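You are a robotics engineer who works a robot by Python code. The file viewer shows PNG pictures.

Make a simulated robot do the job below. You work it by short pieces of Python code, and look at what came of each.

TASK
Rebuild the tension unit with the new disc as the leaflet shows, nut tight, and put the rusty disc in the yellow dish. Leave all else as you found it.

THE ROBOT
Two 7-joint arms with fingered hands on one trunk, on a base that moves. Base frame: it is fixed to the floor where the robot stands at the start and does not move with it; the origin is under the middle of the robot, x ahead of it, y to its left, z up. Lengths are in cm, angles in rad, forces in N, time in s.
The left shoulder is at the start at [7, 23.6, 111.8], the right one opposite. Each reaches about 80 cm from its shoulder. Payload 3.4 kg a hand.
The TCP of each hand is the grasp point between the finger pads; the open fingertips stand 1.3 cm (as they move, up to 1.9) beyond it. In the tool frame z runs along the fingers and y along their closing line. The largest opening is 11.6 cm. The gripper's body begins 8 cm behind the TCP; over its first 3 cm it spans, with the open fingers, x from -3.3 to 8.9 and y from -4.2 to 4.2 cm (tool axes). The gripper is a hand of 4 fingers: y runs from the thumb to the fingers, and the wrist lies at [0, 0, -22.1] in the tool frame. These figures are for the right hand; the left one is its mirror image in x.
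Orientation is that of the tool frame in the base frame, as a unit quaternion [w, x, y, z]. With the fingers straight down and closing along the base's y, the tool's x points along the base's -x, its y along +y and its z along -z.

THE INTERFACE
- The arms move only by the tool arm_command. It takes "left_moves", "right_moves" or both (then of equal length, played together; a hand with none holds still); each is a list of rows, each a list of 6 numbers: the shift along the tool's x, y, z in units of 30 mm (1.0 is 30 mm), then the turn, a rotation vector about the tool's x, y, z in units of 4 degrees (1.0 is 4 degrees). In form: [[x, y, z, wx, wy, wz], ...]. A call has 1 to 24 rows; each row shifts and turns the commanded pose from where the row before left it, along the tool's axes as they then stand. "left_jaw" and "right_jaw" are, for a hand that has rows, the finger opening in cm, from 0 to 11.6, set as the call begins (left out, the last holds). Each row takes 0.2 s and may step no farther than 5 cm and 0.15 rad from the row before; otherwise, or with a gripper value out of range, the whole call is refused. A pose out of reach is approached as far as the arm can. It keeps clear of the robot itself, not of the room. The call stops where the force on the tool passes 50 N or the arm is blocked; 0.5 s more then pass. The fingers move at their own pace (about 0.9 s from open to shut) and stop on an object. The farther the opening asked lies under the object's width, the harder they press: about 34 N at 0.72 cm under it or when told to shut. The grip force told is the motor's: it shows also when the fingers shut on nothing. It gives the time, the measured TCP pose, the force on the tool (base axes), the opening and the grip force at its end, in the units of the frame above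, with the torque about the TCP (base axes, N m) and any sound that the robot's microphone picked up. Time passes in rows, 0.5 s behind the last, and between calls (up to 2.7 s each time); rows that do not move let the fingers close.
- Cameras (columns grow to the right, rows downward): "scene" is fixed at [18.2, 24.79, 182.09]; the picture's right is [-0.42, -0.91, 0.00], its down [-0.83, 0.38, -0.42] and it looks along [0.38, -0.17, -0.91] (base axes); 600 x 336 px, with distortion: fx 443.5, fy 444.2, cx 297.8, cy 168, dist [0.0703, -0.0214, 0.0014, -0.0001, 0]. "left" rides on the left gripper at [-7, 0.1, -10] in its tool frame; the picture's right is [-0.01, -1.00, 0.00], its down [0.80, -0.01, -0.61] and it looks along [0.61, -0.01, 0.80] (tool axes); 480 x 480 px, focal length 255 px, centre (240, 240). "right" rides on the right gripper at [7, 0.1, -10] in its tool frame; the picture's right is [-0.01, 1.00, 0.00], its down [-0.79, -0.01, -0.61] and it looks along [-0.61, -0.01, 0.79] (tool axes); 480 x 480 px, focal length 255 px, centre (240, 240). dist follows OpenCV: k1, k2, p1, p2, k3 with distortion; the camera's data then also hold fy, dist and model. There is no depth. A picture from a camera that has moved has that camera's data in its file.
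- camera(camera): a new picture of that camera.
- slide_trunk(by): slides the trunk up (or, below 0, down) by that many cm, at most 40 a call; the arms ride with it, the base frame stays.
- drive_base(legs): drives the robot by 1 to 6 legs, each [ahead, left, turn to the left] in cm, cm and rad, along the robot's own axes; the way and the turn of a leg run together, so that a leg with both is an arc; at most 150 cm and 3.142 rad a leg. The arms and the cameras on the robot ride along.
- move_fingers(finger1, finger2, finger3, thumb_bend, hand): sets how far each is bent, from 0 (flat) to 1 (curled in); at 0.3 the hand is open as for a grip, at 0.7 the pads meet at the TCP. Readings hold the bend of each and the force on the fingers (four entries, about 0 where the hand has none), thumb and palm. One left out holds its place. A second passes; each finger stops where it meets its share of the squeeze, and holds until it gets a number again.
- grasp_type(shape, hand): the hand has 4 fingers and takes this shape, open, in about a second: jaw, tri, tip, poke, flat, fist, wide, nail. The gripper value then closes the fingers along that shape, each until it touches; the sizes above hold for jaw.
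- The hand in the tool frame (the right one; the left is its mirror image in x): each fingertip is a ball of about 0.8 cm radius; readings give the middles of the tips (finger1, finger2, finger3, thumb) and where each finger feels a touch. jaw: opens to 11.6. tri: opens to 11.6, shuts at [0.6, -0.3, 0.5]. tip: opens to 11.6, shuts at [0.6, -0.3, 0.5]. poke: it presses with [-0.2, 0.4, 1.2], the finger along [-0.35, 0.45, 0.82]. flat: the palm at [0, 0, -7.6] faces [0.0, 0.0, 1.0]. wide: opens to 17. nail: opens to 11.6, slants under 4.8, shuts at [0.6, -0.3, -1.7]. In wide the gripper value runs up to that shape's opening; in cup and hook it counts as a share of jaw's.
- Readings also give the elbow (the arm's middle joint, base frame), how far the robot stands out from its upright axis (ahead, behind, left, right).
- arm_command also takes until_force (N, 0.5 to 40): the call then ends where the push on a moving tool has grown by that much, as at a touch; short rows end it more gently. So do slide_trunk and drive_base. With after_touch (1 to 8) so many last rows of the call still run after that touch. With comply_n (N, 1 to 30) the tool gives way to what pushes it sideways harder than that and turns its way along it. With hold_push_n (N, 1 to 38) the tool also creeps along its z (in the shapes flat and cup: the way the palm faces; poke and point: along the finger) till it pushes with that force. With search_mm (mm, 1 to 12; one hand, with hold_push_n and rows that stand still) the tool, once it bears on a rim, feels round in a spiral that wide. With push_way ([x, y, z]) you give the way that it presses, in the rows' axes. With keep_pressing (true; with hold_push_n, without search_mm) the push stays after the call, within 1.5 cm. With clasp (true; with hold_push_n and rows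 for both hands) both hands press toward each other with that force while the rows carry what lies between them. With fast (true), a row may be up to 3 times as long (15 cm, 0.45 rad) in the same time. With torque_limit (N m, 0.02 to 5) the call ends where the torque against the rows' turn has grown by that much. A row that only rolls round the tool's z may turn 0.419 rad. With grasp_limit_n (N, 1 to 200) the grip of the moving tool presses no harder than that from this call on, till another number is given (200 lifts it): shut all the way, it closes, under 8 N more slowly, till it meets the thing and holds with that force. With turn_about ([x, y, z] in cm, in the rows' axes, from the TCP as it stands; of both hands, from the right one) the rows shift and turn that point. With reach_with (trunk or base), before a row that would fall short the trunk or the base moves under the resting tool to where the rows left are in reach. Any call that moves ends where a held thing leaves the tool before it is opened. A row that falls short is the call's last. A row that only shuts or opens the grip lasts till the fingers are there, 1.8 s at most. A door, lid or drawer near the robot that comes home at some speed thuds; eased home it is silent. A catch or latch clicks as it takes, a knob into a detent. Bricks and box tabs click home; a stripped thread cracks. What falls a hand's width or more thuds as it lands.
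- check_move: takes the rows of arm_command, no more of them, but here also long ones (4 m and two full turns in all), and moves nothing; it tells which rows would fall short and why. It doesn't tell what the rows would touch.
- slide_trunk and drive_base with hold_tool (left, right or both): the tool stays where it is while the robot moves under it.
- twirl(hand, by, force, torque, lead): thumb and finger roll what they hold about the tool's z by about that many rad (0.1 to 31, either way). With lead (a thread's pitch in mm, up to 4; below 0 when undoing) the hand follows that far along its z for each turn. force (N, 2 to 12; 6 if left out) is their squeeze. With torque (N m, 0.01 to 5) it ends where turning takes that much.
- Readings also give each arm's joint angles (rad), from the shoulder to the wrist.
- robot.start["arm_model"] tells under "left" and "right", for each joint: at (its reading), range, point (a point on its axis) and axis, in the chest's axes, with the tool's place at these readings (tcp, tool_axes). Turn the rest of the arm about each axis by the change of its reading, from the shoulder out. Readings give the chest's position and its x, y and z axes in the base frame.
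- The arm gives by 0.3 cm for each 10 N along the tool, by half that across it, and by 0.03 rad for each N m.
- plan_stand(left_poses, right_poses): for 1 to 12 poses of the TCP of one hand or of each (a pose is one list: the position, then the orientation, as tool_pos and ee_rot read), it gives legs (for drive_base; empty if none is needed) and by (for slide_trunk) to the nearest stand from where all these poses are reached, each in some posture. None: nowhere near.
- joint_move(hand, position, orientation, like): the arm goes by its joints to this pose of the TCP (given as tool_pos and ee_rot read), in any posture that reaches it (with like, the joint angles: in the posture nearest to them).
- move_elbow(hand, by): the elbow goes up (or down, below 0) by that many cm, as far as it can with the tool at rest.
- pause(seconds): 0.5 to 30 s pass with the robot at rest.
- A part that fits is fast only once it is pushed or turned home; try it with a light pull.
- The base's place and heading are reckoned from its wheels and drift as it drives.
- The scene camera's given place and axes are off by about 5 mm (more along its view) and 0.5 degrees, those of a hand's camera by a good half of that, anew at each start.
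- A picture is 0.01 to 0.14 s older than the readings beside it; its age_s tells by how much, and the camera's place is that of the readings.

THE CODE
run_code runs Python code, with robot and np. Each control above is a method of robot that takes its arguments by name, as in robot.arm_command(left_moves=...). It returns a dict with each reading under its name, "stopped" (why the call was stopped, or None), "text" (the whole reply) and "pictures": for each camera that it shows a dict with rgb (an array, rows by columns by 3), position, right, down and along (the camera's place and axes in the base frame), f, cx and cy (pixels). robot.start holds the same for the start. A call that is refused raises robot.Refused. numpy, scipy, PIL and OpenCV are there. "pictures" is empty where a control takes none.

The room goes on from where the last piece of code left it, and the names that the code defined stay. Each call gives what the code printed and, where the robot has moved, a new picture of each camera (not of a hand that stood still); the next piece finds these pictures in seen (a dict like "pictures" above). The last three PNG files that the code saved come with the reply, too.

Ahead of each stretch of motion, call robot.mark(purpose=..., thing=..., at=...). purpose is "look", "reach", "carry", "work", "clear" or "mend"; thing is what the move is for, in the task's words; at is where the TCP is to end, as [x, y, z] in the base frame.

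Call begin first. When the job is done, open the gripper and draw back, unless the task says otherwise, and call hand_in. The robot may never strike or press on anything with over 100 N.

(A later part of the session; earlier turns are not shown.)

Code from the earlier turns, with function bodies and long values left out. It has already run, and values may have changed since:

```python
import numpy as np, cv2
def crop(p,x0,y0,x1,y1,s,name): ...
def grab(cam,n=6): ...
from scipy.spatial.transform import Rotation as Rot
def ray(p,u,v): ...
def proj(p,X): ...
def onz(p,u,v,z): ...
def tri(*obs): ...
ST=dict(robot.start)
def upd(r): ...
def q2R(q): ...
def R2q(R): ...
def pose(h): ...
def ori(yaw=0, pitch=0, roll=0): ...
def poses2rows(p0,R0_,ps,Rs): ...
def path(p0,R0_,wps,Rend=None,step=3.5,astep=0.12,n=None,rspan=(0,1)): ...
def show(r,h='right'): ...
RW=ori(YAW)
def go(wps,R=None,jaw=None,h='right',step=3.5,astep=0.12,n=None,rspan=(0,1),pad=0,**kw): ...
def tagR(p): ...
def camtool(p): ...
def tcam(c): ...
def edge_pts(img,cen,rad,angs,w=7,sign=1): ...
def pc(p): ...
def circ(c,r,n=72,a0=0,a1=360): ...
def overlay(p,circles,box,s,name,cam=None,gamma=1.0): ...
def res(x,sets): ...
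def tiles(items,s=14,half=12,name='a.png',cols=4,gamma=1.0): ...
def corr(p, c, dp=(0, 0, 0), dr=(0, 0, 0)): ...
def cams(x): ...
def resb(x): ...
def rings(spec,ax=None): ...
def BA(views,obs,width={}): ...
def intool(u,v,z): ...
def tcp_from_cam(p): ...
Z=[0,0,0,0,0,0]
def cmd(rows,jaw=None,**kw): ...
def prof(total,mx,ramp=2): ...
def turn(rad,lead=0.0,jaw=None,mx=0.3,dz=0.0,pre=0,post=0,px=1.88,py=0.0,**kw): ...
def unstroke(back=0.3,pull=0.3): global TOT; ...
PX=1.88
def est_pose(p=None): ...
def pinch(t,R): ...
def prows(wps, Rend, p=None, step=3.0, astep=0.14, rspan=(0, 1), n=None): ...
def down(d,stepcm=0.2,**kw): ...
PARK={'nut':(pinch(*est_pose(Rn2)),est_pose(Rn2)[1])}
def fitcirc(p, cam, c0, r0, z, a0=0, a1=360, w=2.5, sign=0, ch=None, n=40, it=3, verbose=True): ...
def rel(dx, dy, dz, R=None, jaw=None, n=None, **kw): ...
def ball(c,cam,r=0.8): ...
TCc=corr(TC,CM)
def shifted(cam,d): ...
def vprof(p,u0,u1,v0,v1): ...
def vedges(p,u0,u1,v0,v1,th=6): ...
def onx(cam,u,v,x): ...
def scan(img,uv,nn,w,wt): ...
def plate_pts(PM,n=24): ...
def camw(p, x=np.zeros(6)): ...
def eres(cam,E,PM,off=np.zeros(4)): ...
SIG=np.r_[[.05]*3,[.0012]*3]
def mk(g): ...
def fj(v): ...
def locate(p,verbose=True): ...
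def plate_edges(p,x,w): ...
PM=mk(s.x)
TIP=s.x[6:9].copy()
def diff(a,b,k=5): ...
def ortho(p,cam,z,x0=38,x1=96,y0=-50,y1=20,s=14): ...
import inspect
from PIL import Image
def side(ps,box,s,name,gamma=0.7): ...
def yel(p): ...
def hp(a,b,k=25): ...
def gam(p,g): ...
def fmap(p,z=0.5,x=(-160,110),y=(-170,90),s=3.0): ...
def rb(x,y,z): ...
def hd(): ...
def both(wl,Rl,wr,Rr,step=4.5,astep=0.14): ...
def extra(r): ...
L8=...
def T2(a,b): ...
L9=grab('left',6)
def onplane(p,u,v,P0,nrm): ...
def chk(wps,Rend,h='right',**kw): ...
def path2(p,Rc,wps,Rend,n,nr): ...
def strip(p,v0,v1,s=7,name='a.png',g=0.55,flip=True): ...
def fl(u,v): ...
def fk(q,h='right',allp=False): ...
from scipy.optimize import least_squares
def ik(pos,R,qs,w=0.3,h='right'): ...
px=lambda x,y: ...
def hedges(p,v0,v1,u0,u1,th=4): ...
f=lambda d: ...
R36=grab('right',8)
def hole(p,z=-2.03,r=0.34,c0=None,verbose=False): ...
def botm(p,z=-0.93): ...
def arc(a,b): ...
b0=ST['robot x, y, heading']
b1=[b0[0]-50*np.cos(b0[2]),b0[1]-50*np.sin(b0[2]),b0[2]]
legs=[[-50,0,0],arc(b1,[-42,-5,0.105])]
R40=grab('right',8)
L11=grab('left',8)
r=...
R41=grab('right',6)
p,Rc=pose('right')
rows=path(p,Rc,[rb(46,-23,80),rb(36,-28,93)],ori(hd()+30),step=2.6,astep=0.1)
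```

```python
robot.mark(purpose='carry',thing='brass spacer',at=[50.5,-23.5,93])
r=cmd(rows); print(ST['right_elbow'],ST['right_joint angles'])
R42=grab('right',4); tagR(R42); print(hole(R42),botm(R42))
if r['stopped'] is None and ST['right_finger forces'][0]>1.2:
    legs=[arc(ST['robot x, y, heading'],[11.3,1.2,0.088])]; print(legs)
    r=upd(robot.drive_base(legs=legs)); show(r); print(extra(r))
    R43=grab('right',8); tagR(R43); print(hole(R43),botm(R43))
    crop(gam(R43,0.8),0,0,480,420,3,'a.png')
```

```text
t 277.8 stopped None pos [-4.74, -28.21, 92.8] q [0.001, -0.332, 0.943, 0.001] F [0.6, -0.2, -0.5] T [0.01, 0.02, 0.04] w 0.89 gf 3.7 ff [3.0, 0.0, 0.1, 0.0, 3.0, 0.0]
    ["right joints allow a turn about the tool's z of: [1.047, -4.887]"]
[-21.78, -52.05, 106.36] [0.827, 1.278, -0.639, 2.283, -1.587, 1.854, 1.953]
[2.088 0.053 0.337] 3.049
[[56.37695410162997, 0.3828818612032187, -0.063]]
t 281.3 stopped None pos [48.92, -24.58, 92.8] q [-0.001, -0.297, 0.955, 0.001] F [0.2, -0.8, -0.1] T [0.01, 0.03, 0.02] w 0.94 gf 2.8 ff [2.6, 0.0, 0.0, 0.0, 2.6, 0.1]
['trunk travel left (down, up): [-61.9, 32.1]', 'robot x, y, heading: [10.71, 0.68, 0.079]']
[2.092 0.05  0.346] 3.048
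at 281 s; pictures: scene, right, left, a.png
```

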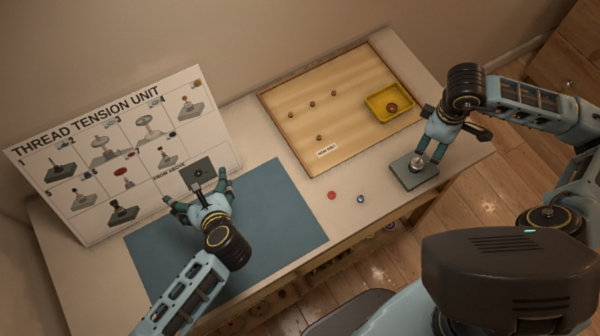

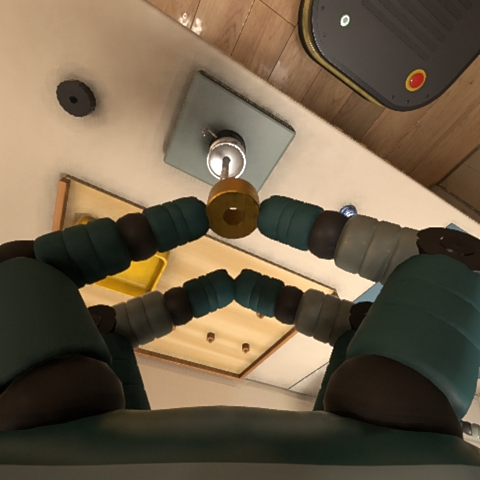

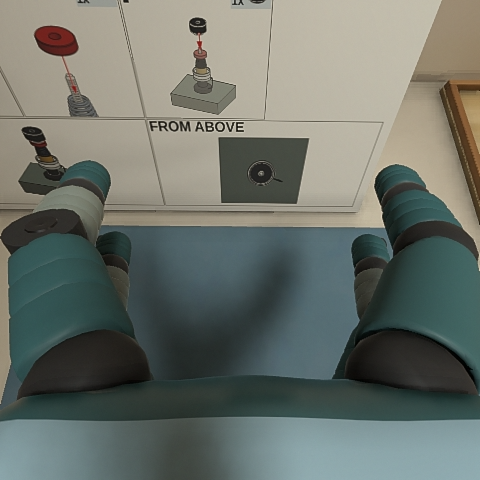

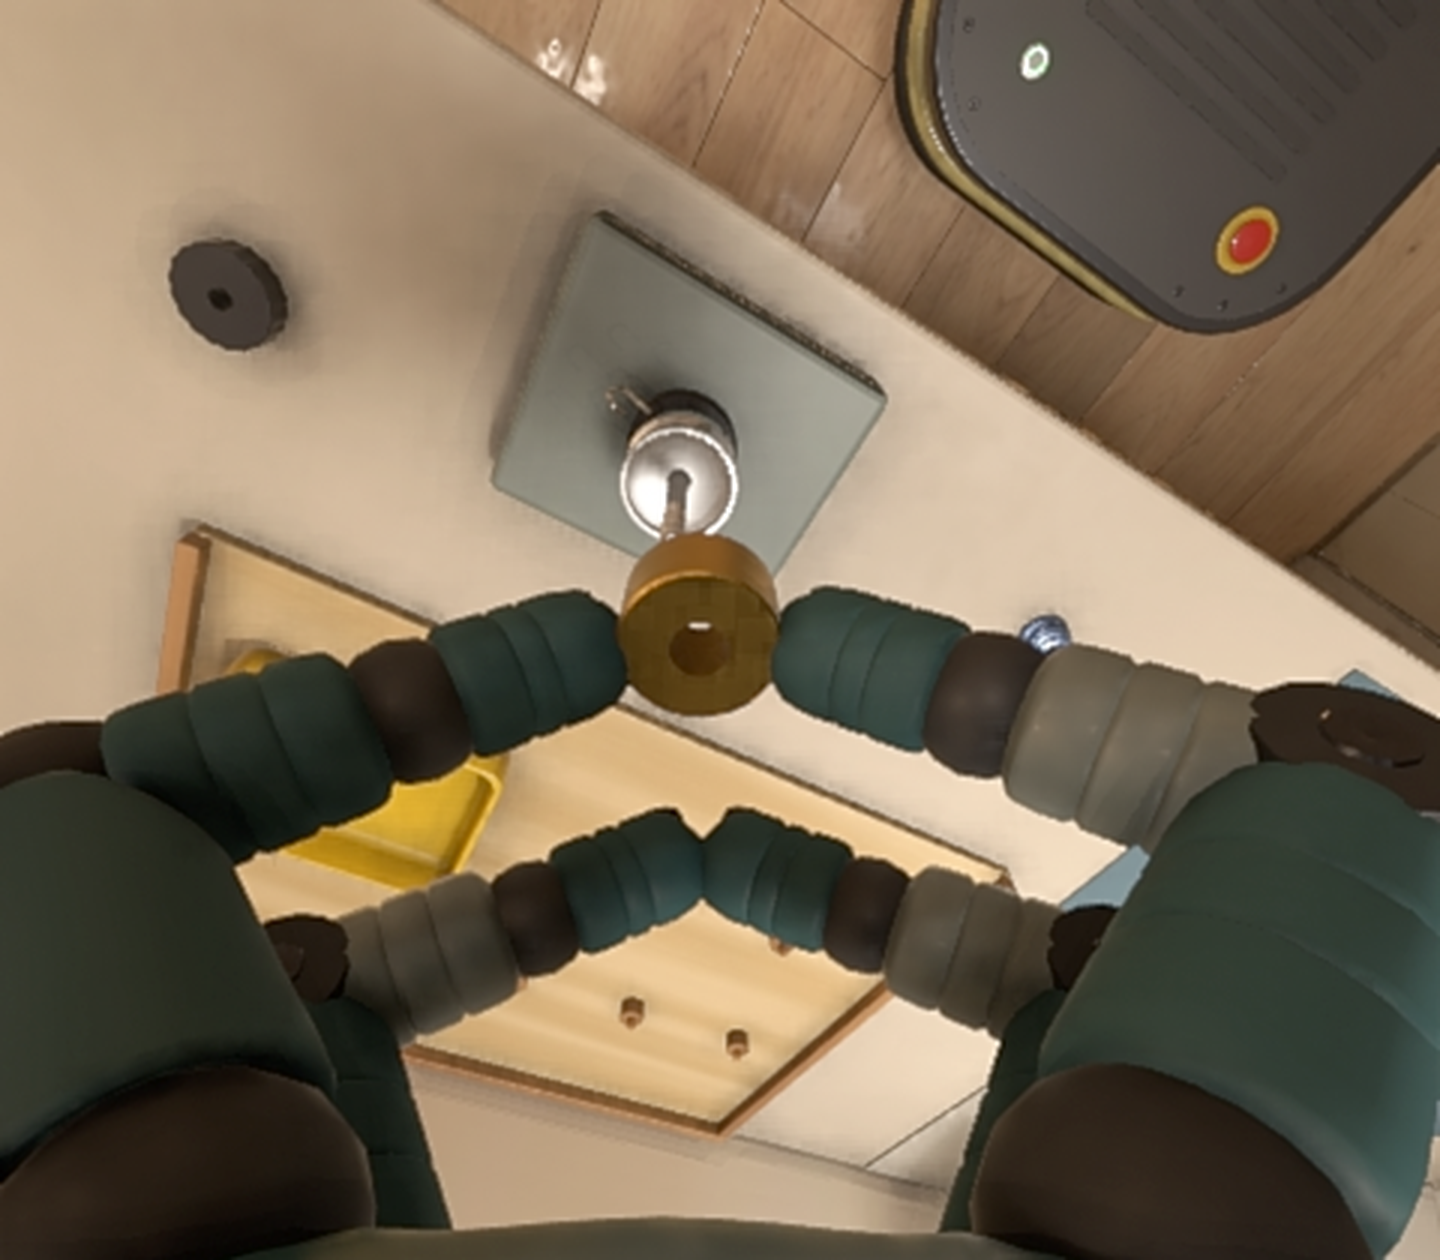

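```python
print(PM,SIG,TIP,PARK)
cam,t,R=camw(R43)
for u,v in ((597,218),(886,402),(494,484)): print(onz(cam,u/3-.5,v/3-.5,78.1))
print('nut',onz(cam,220/3-.5,299/3-.5,77.55),'disc',onz(cam,679/3-.5,484/3-.5,81.62))
```

```text
{'c': array([ 49.29174923, -22.52061165]), 'yaw': np.float64(0.10718080865727694), 'a': np.float64(4.105659328066589), 'b': np.float64(4.777341463191244), 'z': np.float64(78.36227351472124)} [0.05   0.05   0.05   0.0012 0.0012 0.0012] [ 49.2810855  -22.52398448  85.4900611 ] {'nut': (array([ 54.02672731, -34.94018072,  77.79039426]), Rotation.from_matrix(array([[ 0.98547719, -0.16976206,  0.003944  ],
                            [-0.16976818, -0.98548321,  0.00127033],
                            [ 0.00367109, -0.00192144, -0.99999142]]))), 'washer': (array([51.92596717, -0.17775374, 76.64863953]), Rotation.from_matrix(array([[-8.09976399e-01, -5.86459809e-01, -1.76793725e-03],
                            [-5.86461650e-01,  8.09966526e-01,  4.11824040e-03],
                            [-9.83212486e-04,  4.37250493e-03, -9.99989957e-01]]))), 'spring': (array([48.10879682, -6.56683578, 77.42043576]), Rotation.from_matrix(array([[-0.80912167, -0.5876224 , -0.00469503],
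                            [-0.58763531,  0.80912343,  0.00200425],
                            [ 0.00262112,  0.00438065, -0.99998697]]))), 'spacer': (array([ 52.4340111 , -11.49635194,  75.70907648]), Rotation.from_matrix(array([[-8.09662985e-01, -5.86892901e-01,  1.60444855e-03],
                            [-5.86893139e-01,  8.09664318e-01,  3.67470703e-04],
                            [-1.51473068e-03, -6.44112417e-04, -9.99998645e-01]])))}
[ 46.43341447 -29.95101134  78.1       ]
[ 45.69428624 -20.52510481  78.1       ]
[ 54.59022142 -29.29114733  78.1       ]
nut [ 54.20942131 -38.00323478  77.55      ] disc [ 50.11788305 -24.92242169  81.62      ]
at 281 s; pictures: none, as the robot has not moved
```

```python
import copy
PM0=copy.deepcopy(PM); TIP0=TIP.copy(); PARK0=dict(PARK)
def reg(c,yaw):
    global TIP,RW
    PM['c']=np.array(c,float); PM['yaw']=yaw; Rz=Rot.from_euler('z',yaw-PM0['yaw'])
    X=lambda q:Rz.apply(np.array(q)-np.r_[PM0['c'],0])+np.r_[PM['c'],0]
    TIP=X(TIP0)
    for k in PARK0: PARK[k]=(X(PARK0[k][0]),Rz*PARK0[k][1])
    RW=ori(36+np.degrees(yaw-PM0['yaw']))
reg([50.12,-24.92],0.079)
for it in range(3):
    E=plate_edges(R43,np.zeros(6),5 if it==0 else 3); cam=camw(R43)[0]
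    def f(x):
        Q=dict(PM); Q['c']=x[:2]; Q['yaw']=x[2]; Q['z']=PM['z']+x[3]; return np.r_[eres(cam,E,Q)/0.05,x[3]/0.1]
    s=least_squares(f,np.r_[PM['c'],PM['yaw'],0],loss='soft_l1'); reg(s.x[:2],s.x[2]); print(s.x.round(3),[sum(k==j for k,_ in E) for j in range(4)],np.median(abs(s.fun)).round(2))
print(TIP,{k:v[0].round(2) for k,v in PARK.items()})
T,ax,cam,t,R=locate(R43)
# the spacer in the grip: top face, hole and bottom edge
for z in (-2.05,-1.95,-1.85):
    h_=hole(R43,z); c,rr=fitcirc(R43,TCc,[h_[0],h_[1],z],0.96,z,[-50,135],[50,225],w=2,verbose=False); print(z,h_,c.round(3),round(rr,3),botm(R43,z+1.15),botm(R43,z+1.05))
overlay(R43,[circ([2.03,0.04,-1.95],0.34),circ([2.03,0.04,-1.95],0.97),circ([2.03,0.04,-0.8],0.97,36,-90,90)],(195,165,270,250),14,'a.png',cam=TCc,gamma=0.6)
print(vedges(R43,230,236,170,245,4)); print(vedges(R36,230,236,170,245,4))
```

```text
[ 50.05  -24.96    0.089   0.159] [36, 20, 36, 28] 0.14
[ 50.051 -24.96    0.089   0.161] [36, 20, 36, 29] 0.18
[ 50.05  -24.961   0.089   0.163] [36, 20, 36, 29] 0.19
[ 50.03969353 -24.96374783  85.4900611 ] {'nut': array([ 54.55, -37.47,  77.79]), 'washer': array([53.1 , -2.67, 76.65]), 'spring': array([49.16, -8.99, 77.42]), 'spacer': array([ 53.4 , -14.  ,  75.71])}
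edges [36, 20, 36, 29] corr [-0.002 -0.001 -0.154 -0.    -0.    -0.   ] tcp [ 49.01 -24.63  92.57] tip in tool [-0.672 -0.877  7.077] axis [-0.0015 -0.0022  1.    ]
-2.05 [2.104 0.051 0.345] [ 2.104  0.064 -2.05 ] 0.943 3.034 3.078
-1.95 [2.042 0.047 0.35 ] [ 2.041  0.06  -1.95 ] 0.956 2.991 3.034
-1.85 [1.979 0.042 0.355] [ 1.978  0.056 -1.85 ] 0.969 2.948 2.991
[(170.55, -24), (172.7, -55), (175.6, -53), (177.4, -109), (188.1, -10), (189.7, 91), (191.55, -186), (193.45, 25), (195.55, 15), (201.6, 8), (205.3, -30), (207.3, 386), (208.8, -372), (210.9, 23), (224.7, 32), (227.6, 7), (236.3, -22), (238.4, 287), (239.9, -31), (244.0, -79)]
[(175.2, 8), (176.75, -53), (178.8, 9), (190.55, 61), (192.5, -36), (208.55, -78), (225.4, 51), (235.5, 7), (238.55, 1)]
at 281 s; pictures: a.png
```

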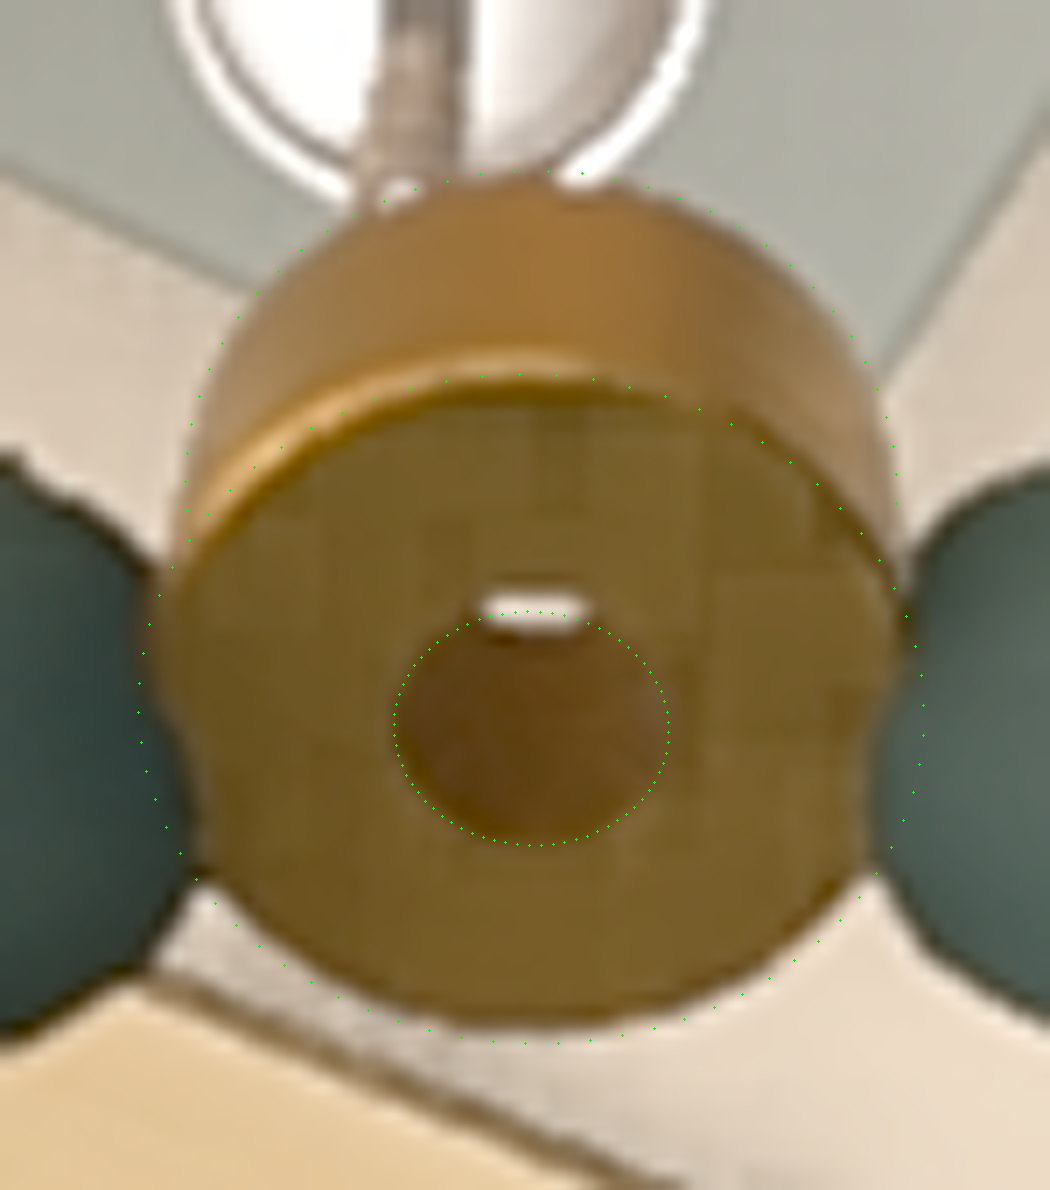

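```python
H=np.array([2.03,0.05])
d=T-np.array([H[0],H[1],-0.15]); print(d)
s=np.array([0,0.08,0.25,0.48,0.7,0.87,0.97,1.0]); sx=np.array([0,0.12,0.38,0.68,0.88,0.96,0.985,0.985])
W=np.stack([d[0]*sx,d[1]*sx,d[2]*s],1)
robot.mark(purpose='carry',thing='brass spacer onto the stud',at=list(t+R.apply(d)))
r=cmd([list(q/3)+[0,0,0] for q in np.diff(W,axis=0)])
R44=grab('right',8); tagR(R44); print(hole(R44,-1.95))
T,ax,cam,t,R=locate(R44)
overlay(R44,[circ(TIP,0.19),circ([TIP[0],TIP[1],81.62],1.45)],(170,100,300,250),9,'a.png',cam=cam,gamma=0.7)
```

```text
[-2.70159646 -0.92661569  7.22746718]
t 283.3 stopped None pos [51.4, -23.8, 85.57] q [0.0, -0.297, 0.955, 0.002] F [0.3, 0.2, 0.7] T [0.01, -0.02, -0.01] w 0.95 gf 2.8 ff [2.7, 0.0, 0.0, 0.0, 2.7, 0.0]
    ["right joints allow a turn about the tool's z of: [1.222, -4.887]"]
[2.047 0.047 0.34 ]
edges [36, 1, 36, 25] corr [ 0.055 -0.056  0.038 -0.    -0.    -0.   ] tcp [ 51.49 -23.9   85.6 ] tip in tool [ 1.796 -0.051  0.11 ] axis [ 0.0013 -0.0018  1.    ]
at 283 s; pictures: scene, right, a.png
```

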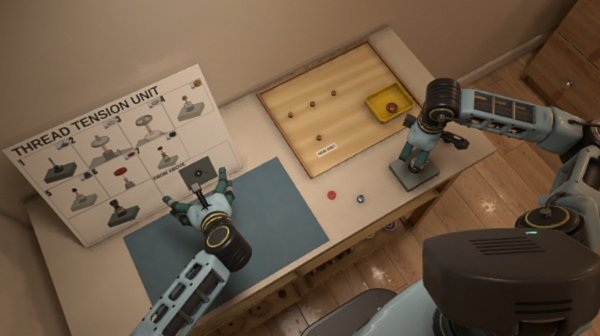

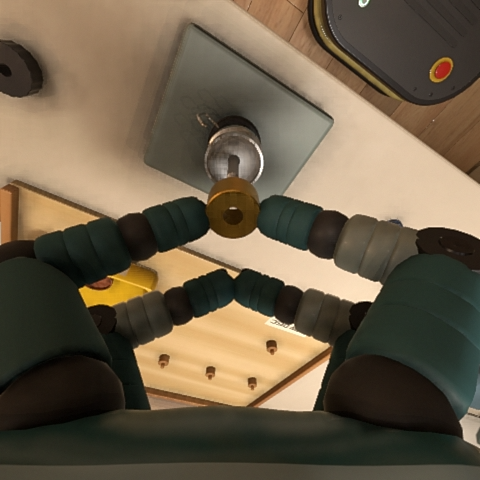

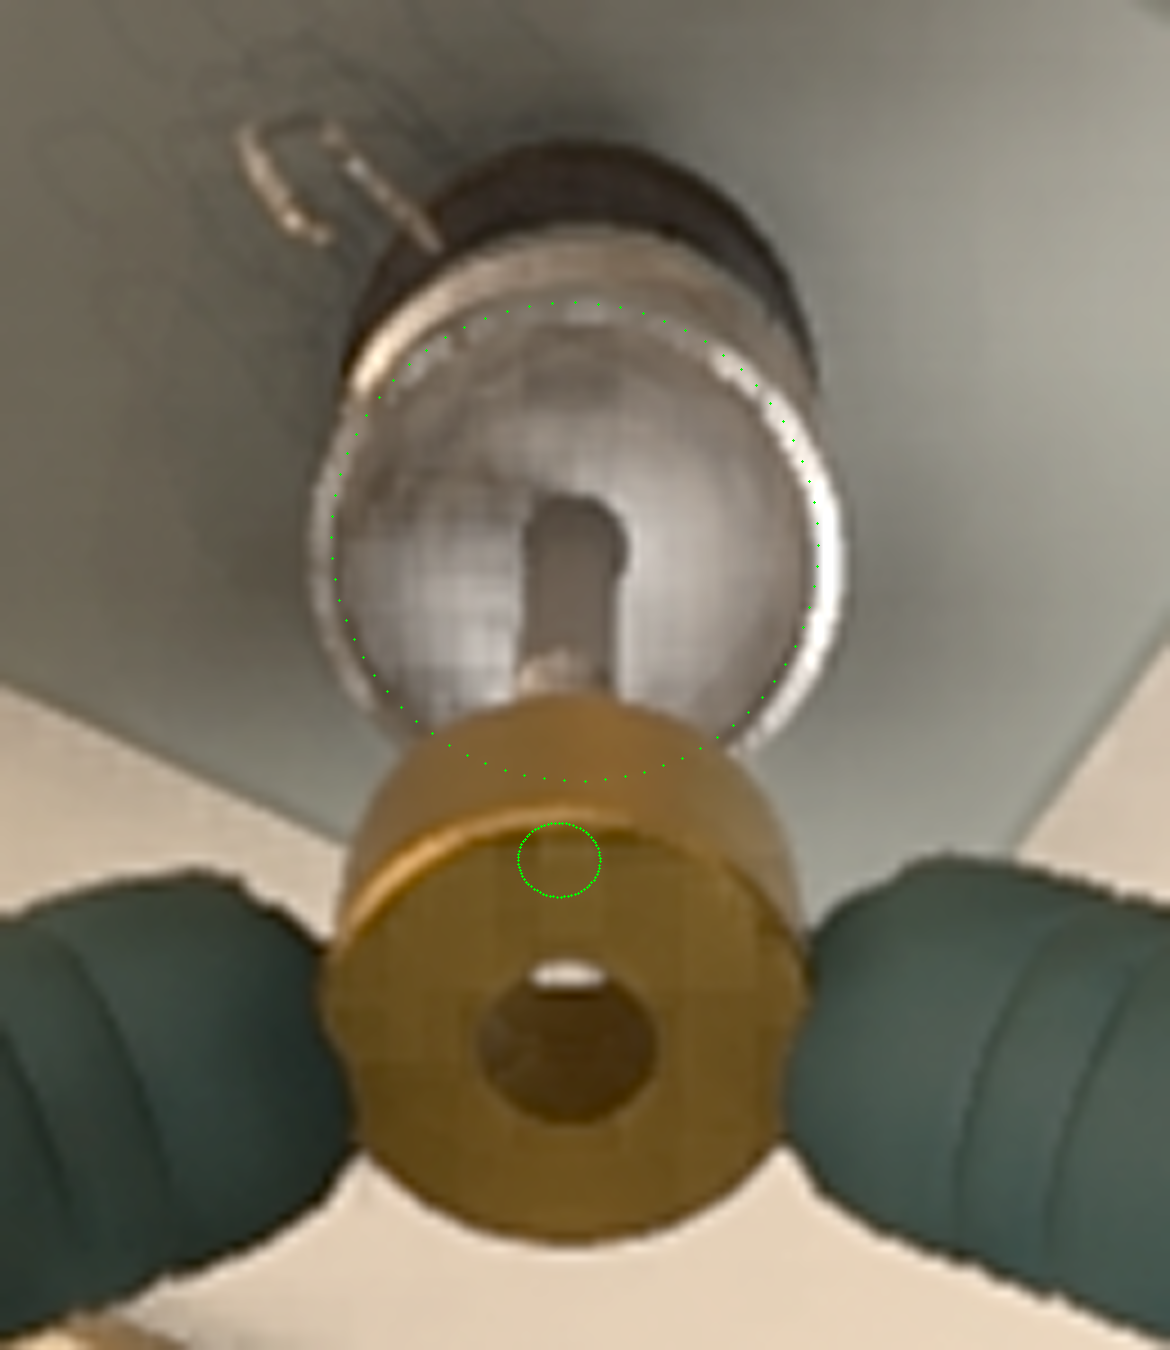

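```python
src=inspect.getsource(plate_edges).replace('-3<ci<9 and li>70 and co>9 and lo>85','-3<ci<13 and li>58 and co>ci+5 and lo>85')
exec(src)
T,ax,cam,t,R=locate(R44)
c,rr=fitcirc(R44,cam,TIP,1.58,81.62,[-10,170],[150,290],w=2.5)
print('rim centre vs TIP',c[:2]-TIP[:2])
print(hedges(R44,165,171,222,245,8), proj(cam,[[TIP[0],TIP[1],z] for z in (81.5,82,83)]))
E=plate_edges(R44,np.zeros(6),3); im=cv2.resize(gam(R44,0.7)['rgb'][0:220,120:350],None,fx=5,fy=5,interpolation=cv2.INTER_CUBIC)
for k,q in E: cv2.circle(im,(int((q[0]-120+.5)*5),int((q[1]+.5)*5)),2,(255,0,0),-1)
Image.fromarray(im).save('a.png')
```

```text
edges [36, 7, 36, 25] corr [ 0.055 -0.057  0.039 -0.    -0.    -0.   ] tcp [ 51.49 -23.9   85.6 ] tip in tool [ 1.797 -0.049  0.111] axis [ 0.0013 -0.0018  1.    ]
circle z 81.62 c [ 50.193 -24.996] r 1.607 rms 0.056
rim centre vs TIP [ 0.15343151 -0.03190416]
[(223.45, -24), (225.55, -15), (227.5, -182), (236.25, -24), (238.3, 220), (239.85, -50), (243.2, -19)] [[233.46832479 160.59861372]
 [233.28918051 164.02492972]
 [232.89696826 171.52638678]]
at 283 s; pictures: a.png
```

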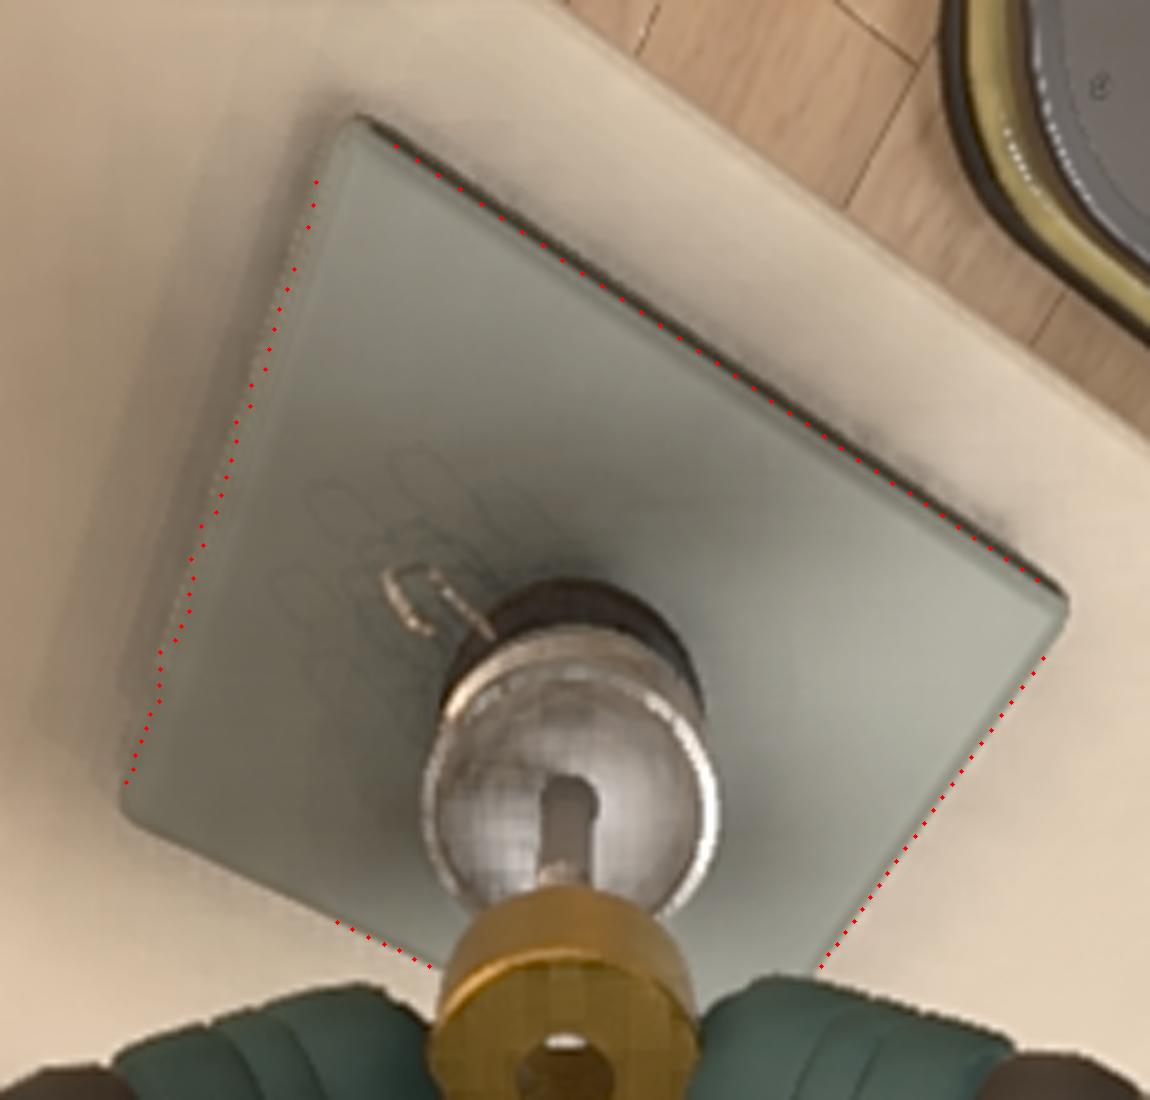

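```python
r=rel(-0.18,-0.07,0.5,n=2)
R45=grab('right',8); tagR(R45); print(hole(R45,-1.95))
T,ax,cam,t,R=locate(R45)
```

```text
t 284.0 stopped None pos [51.67, -23.73, 85.02] q [-0.001, -0.297, 0.955, 0.001] F [-0.2, -0.8, 0.2] T [-0.01, -0.02, -0.01] w 0.96 gf 2.7 ff [2.6, 0.0, 0.0, 0.1, 2.7, 0.0]
    ["right joints allow a turn about the tool's z of: [1.222, -4.887]"]
[2.049 0.047 0.341]
edges [36, 5, 36, 25] corr [-0.011 -0.032  0.007 -0.    -0.     0.   ] tcp [ 51.67 -23.81  85.12] tip in tool [ 1.997 -0.019 -0.372] axis [-8.0e-04 -1.3e-03  1.0e+00]
at 284 s; pictures: scene, right
```

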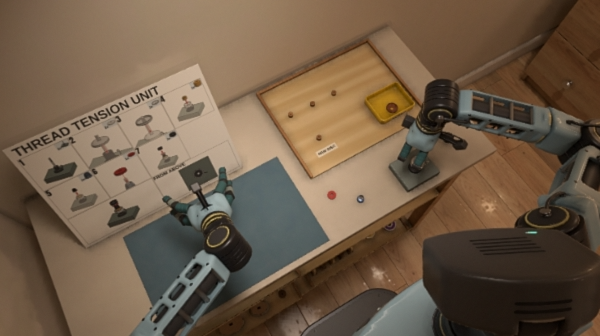

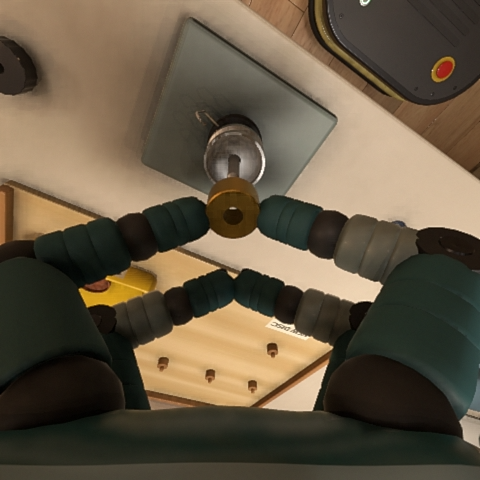

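```python
rows=[[-0.008/3,-0.02/3,0.15/3,0,0,0]]*2+[[0,0,0.15/3,0,0,0]]*5
r=cmd(rows,until_force=2.5)
R46=grab('right',8); tagR(R46); print(hole(R46,-1.95),botm(R46,-0.8))
T,ax,cam,t,R=locate(R46)
tiles([(R45,232,205,'hover'),(R46,232,205,'in')],s=8,half=48,name='a.png',cols=2,gamma=0.6)
```

```text
t 285.9 stopped None pos [51.74, -23.92, 84.03] q [0.0, -0.297, 0.955, 0.002] F [0.5, 0.1, -0.7] T [0.01, 0.01, -0.03] w 0.96 gf 3.3 ff [2.8, 0.0, 0.0, 0.0, 2.5, 0.0]
    ["right joints allow a turn about the tool's z of: [1.222, -4.887]"]
[2.065 0.053 0.345] 2.976
edges [36, 0, 36, 23] corr [ 0.009 -0.054  0.031 -0.    -0.    -0.   ] tcp [ 51.77 -23.89  84.05] tip in tool [ 2.03   0.102 -1.442] axis [ 0.0011 -0.0016  1.    ]
at 286 s; pictures: scene, right, a.png
```

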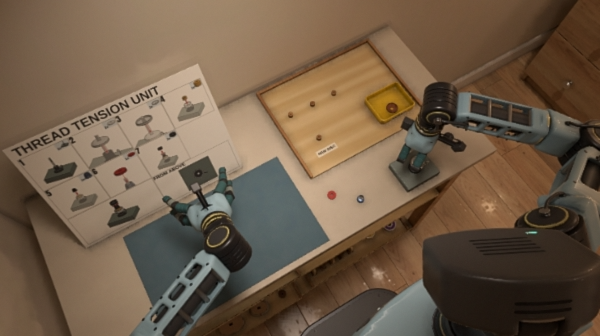

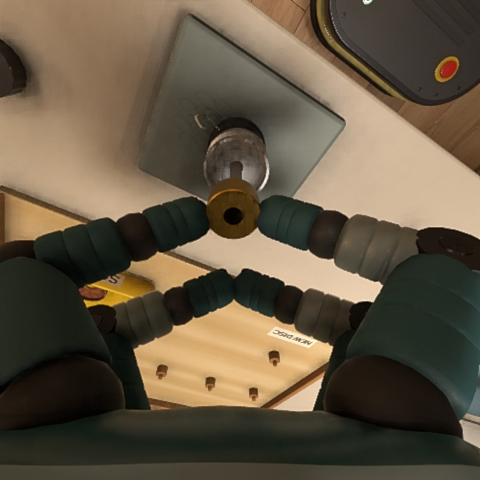

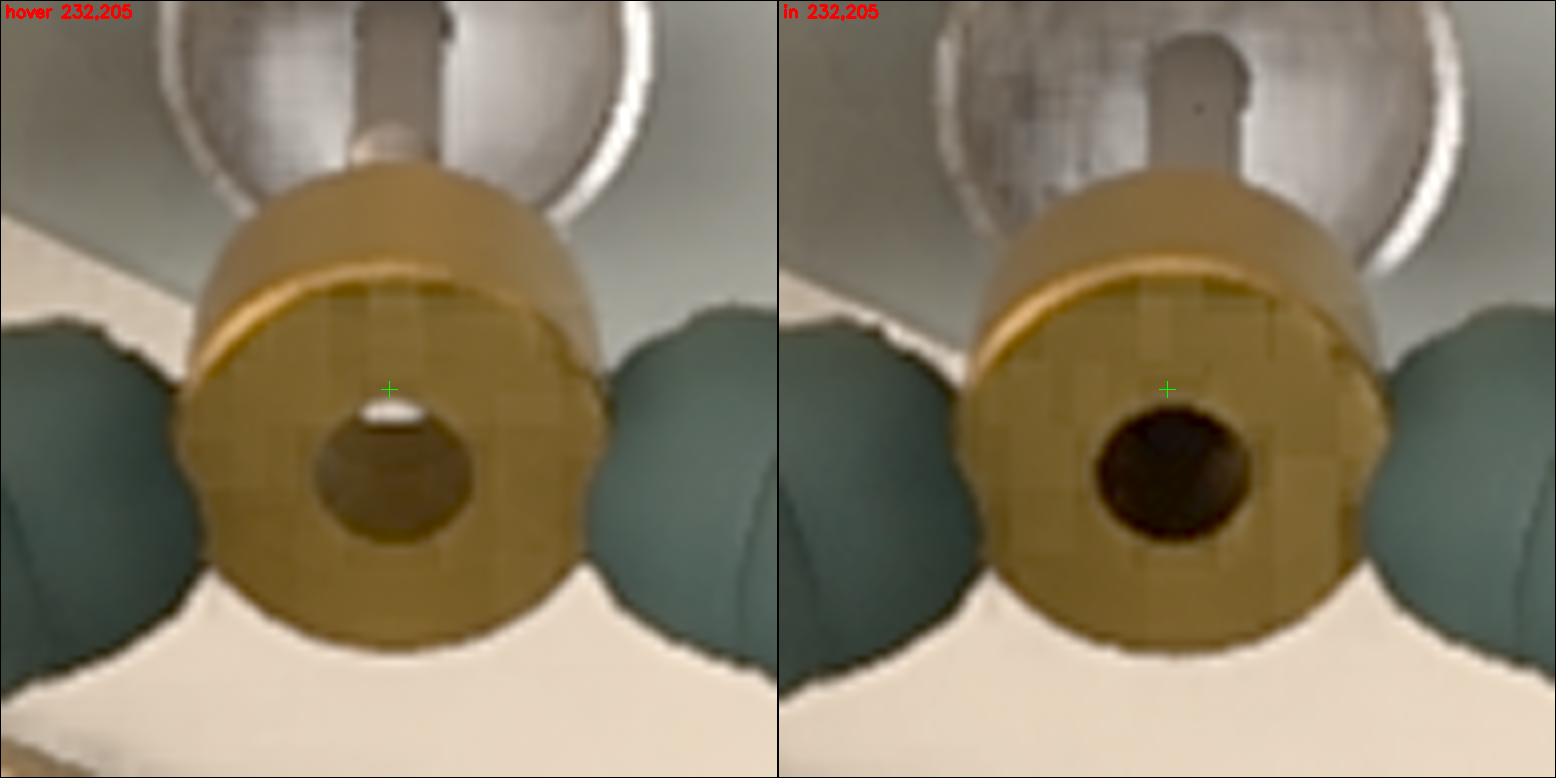

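```python
rows=[[0,0.015/3,0.35/3,0,0,0]]+[[0,0,0.45/3,0,0,0]]*5+[[0,0,0.3/3,0,0,0],[0,0,0.2/3,0,0,0],[0,0,0.12/3,0,0,0]]
r=cmd(rows,until_force=3)
R47=grab('right',6); tagR(R47); print(hole(R47,-1.95))
if ST['right_tool_pos'][2]<81.6:
    robot.mark(purpose='clear',thing='brass spacer',at=ST['right_tool_pos'])
    r=cmd([Z],jaw=3.4)
R48=grab('right',8); tagR(R48)
tiles([(R47,232,205,'down'),(R48,232,205,'open')],s=6,half=64,name='a.png',cols=2,gamma=0.6)
```

```text
t 288.1 stopped None pos [51.79, -23.78, 80.88] q [-0.001, -0.297, 0.955, 0.001] F [0.9, 0.7, -0.7] T [-0.05, -0.02, 0.03] w 0.94 gf 2.7 ff [3.4, 0.0, 0.0, 0.0, 2.7, 0.0]
    ["right joints allow a turn about the tool's z of: [1.222, -4.887]"]
[2.003 0.043 0.355]
t 289.2 stopped None pos [51.78, -23.81, 80.85] q [-0.001, -0.297, 0.955, 0.001] F [-0.3, -0.3, 0.3] T [-0.01, 0.01, -0.04] w 3.34 gf 0.0 ff [0.1, 0.0, 0.1, 0.1, 0.0, 0.1]
    ["right joints allow a turn about the tool's z of: [1.222, -4.887]"]
at 289 s; pictures: scene, right, a.png
```

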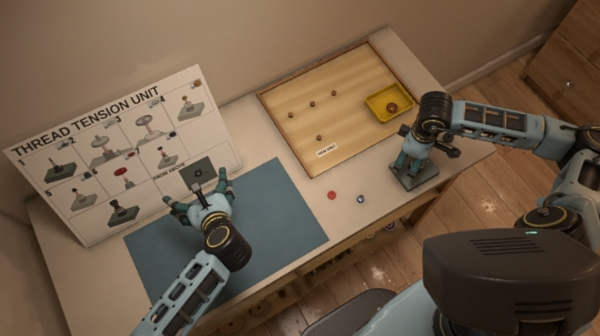

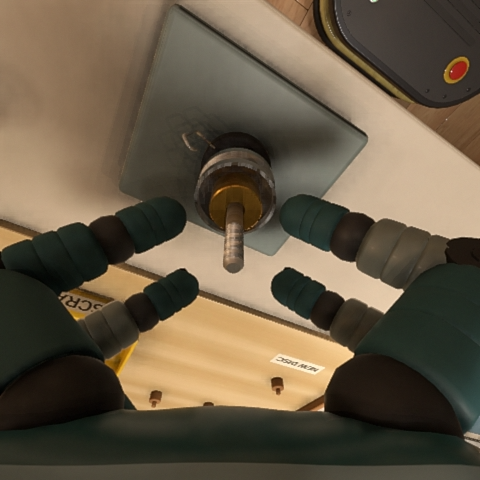

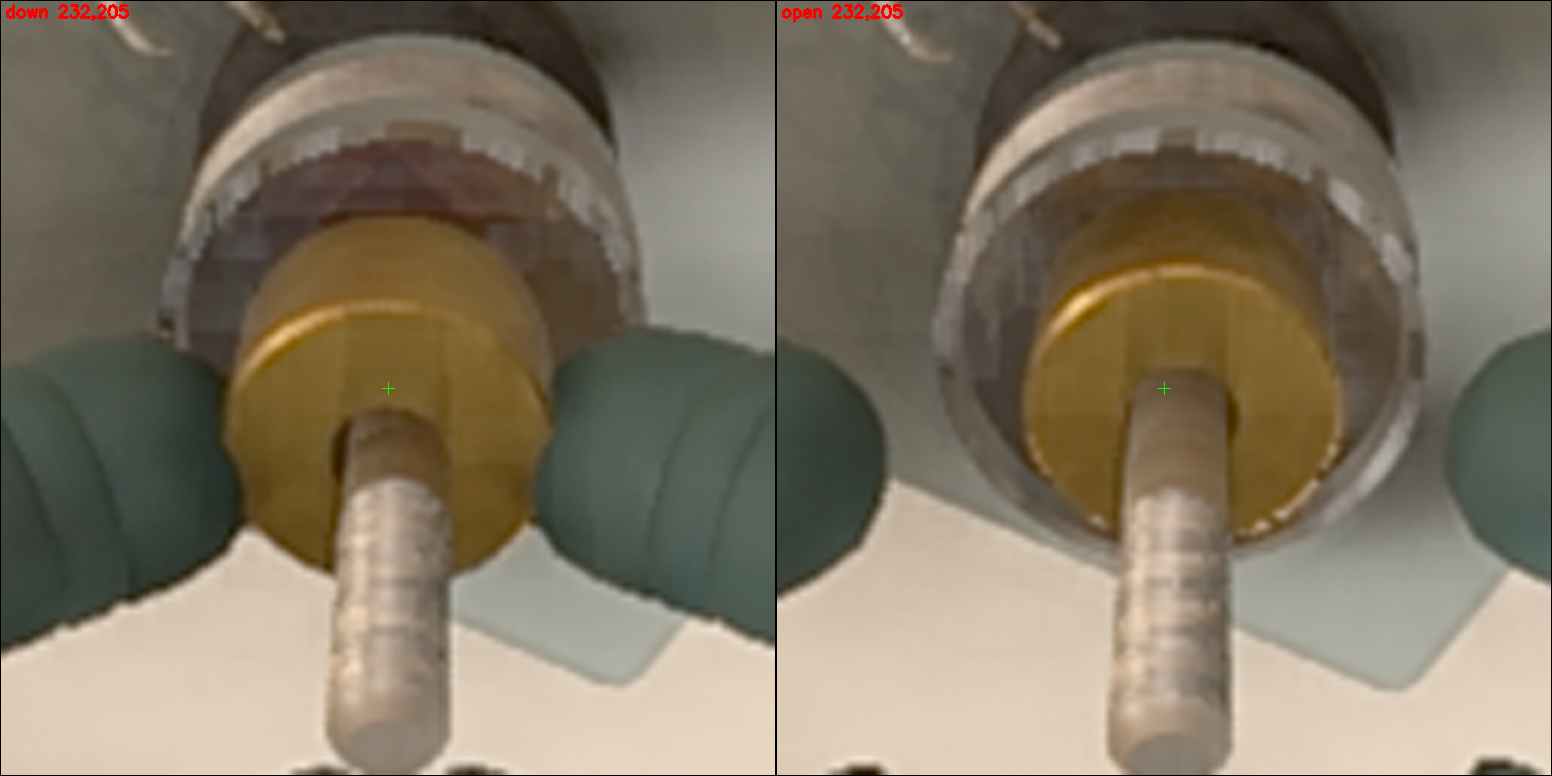

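```python
T,ax,cam,t,R=locate(R48)
c,rr=fitcirc(R48,cam,TIP,0.96,82.3,[-30,150],[100,280],w=2.5)
P0=pinch(*est_pose(R48)); S_=PARK['spring'][0]
wps=[[P0[0],P0[1],83.5],[P0[0],P0[1]+0.3,85.8],[P0[0]-0.2,P0[1]+4.5,86.3],[S_[0]+0.1,S_[1]-2.5,82],[S_[0],S_[1],77.6]]
rows=prows(wps,RW,p=R48,step=2.6); print(len(rows))
robot.mark(purpose='reach',thing='spring',at=list(np.r_[S_[:2],75.4]-RW.apply([PX,0,0])))
r=cmd(rows,jaw=3.6)
R49=grab('right',8); tagR(R49)
crop(gam(R49,0.7),160,110,320,270,8,'a.png')
```

```text
edges [36, 10, 32, 21] corr [-0.008 -0.09   0.115 -0.    -0.    -0.   ] tcp [ 51.8  -23.87  80.97] tip in tool [ 2.071  0.107 -4.521] axis [ 1.0e-04 -1.5e-03  1.0e+00]
circle z 82.3 c [ 50.153 -24.876] r 1.003 rms 0.017
15
t 292.7 stopped None pos [50.67, -7.98, 77.57] q [0.0, -0.301, 0.954, -0.003] F [0.1, -0.3, -0.2] T [-0.02, 0.01, 0.02] w 3.49 gf 0.1 ff [0.0, 0.0, 0.0, 0.1, 0.1, 0.1]
    ["right joints allow a turn about the tool's z of: [1.047, -5.236]"]
at 293 s; pictures: scene, right, a.png
```

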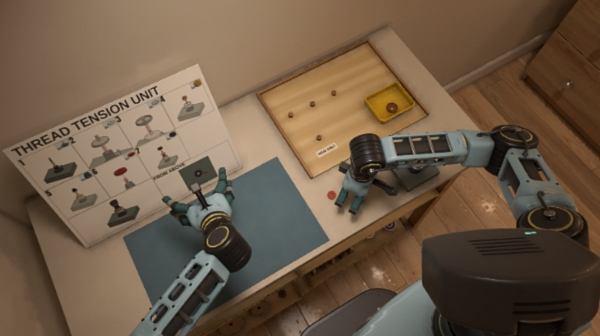

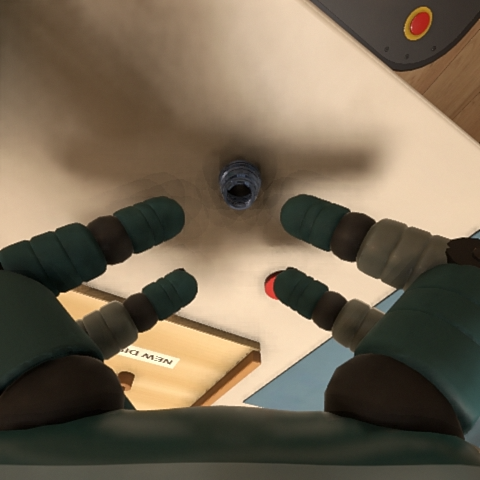

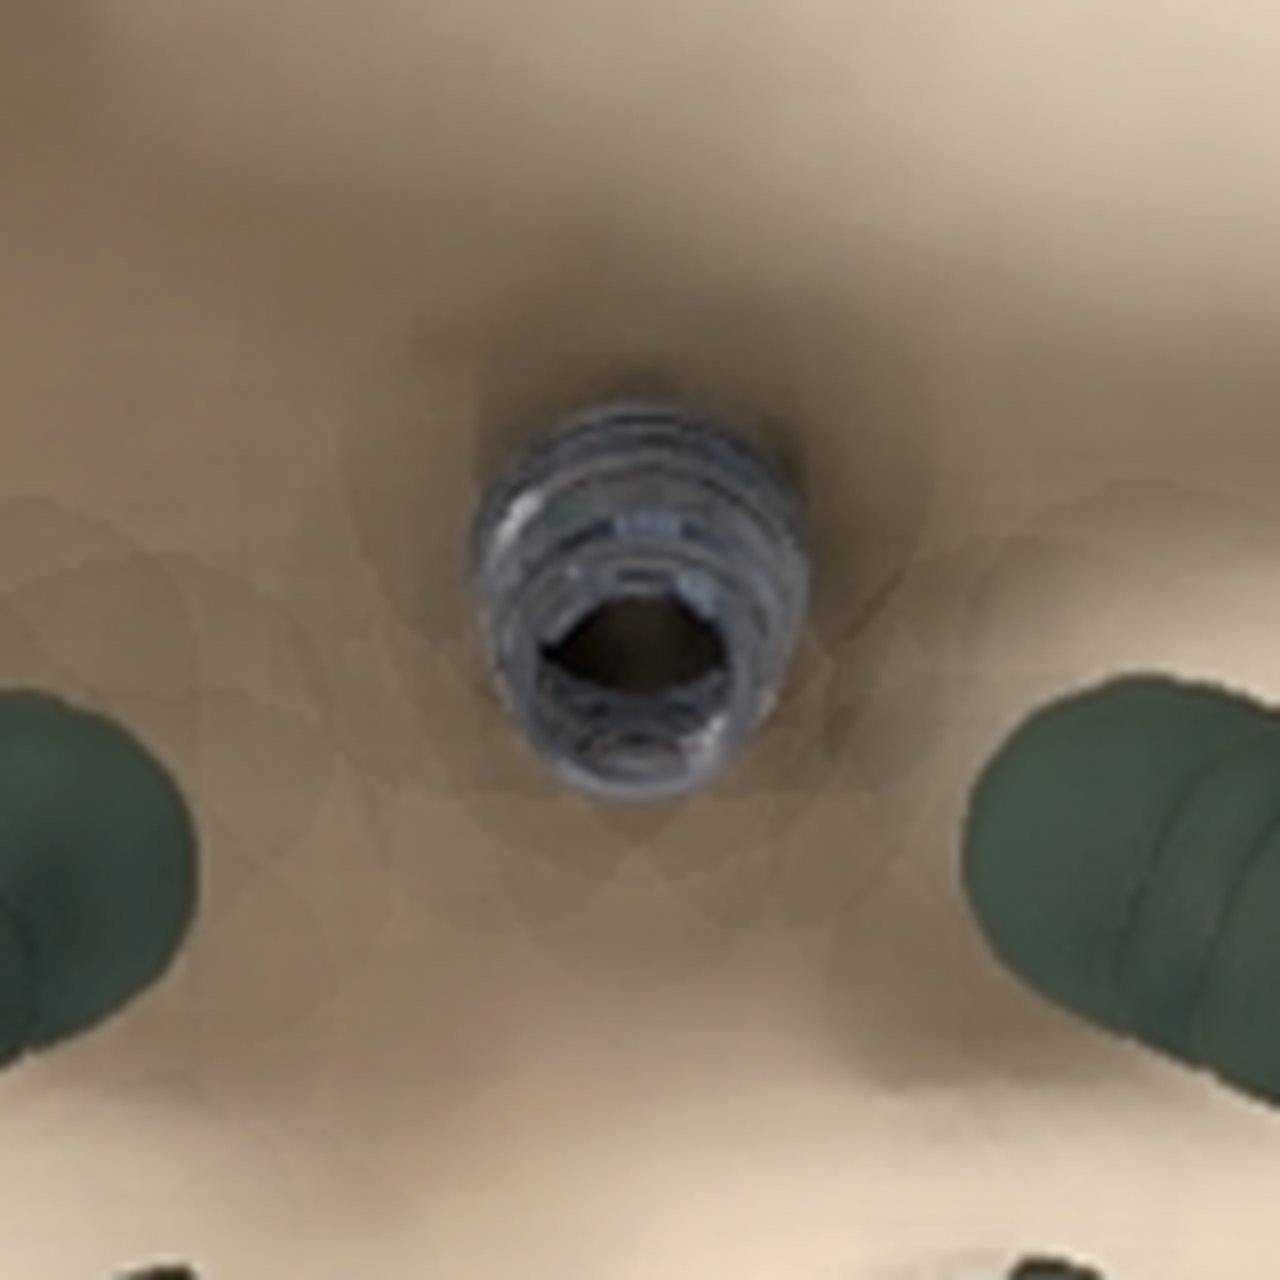

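```python
cam,t,R=camw(R49); zb=t[2]-76.05-0.1
cb,r1=fitcirc(R49,TCc,intool(239.6,179,zb),0.95,zb,-80,80,w=3,sign=1,ch=[1,0,-1.])
for hh in (1.3,1.45,1.6):
    ct,r2=fitcirc(R49,TCc,intool(239,193,zb+0.1-hh),0.72,zb+0.1-hh,115,245,w=3,sign=1,ch=[1,0,-1.])
overlay(R49,[circ(cb,r1),circ(ct,r2)],(205,145,275,220),12,'a.png',cam=TCc,gamma=0.6)
```

```text
circle z 1.4213668509150579 c [1.843 0.276] r 0.975 rms 0.009
circle z 0.22136685091505792 c [1.683 0.261] r 0.651 rms 0.005
circle z 0.07136685091505801 c [1.762 0.262] r 0.641 rms 0.005
circle z -0.07863314908494212 c [1.84  0.263] r 0.631 rms 0.004
at 293 s; pictures: a.png
```

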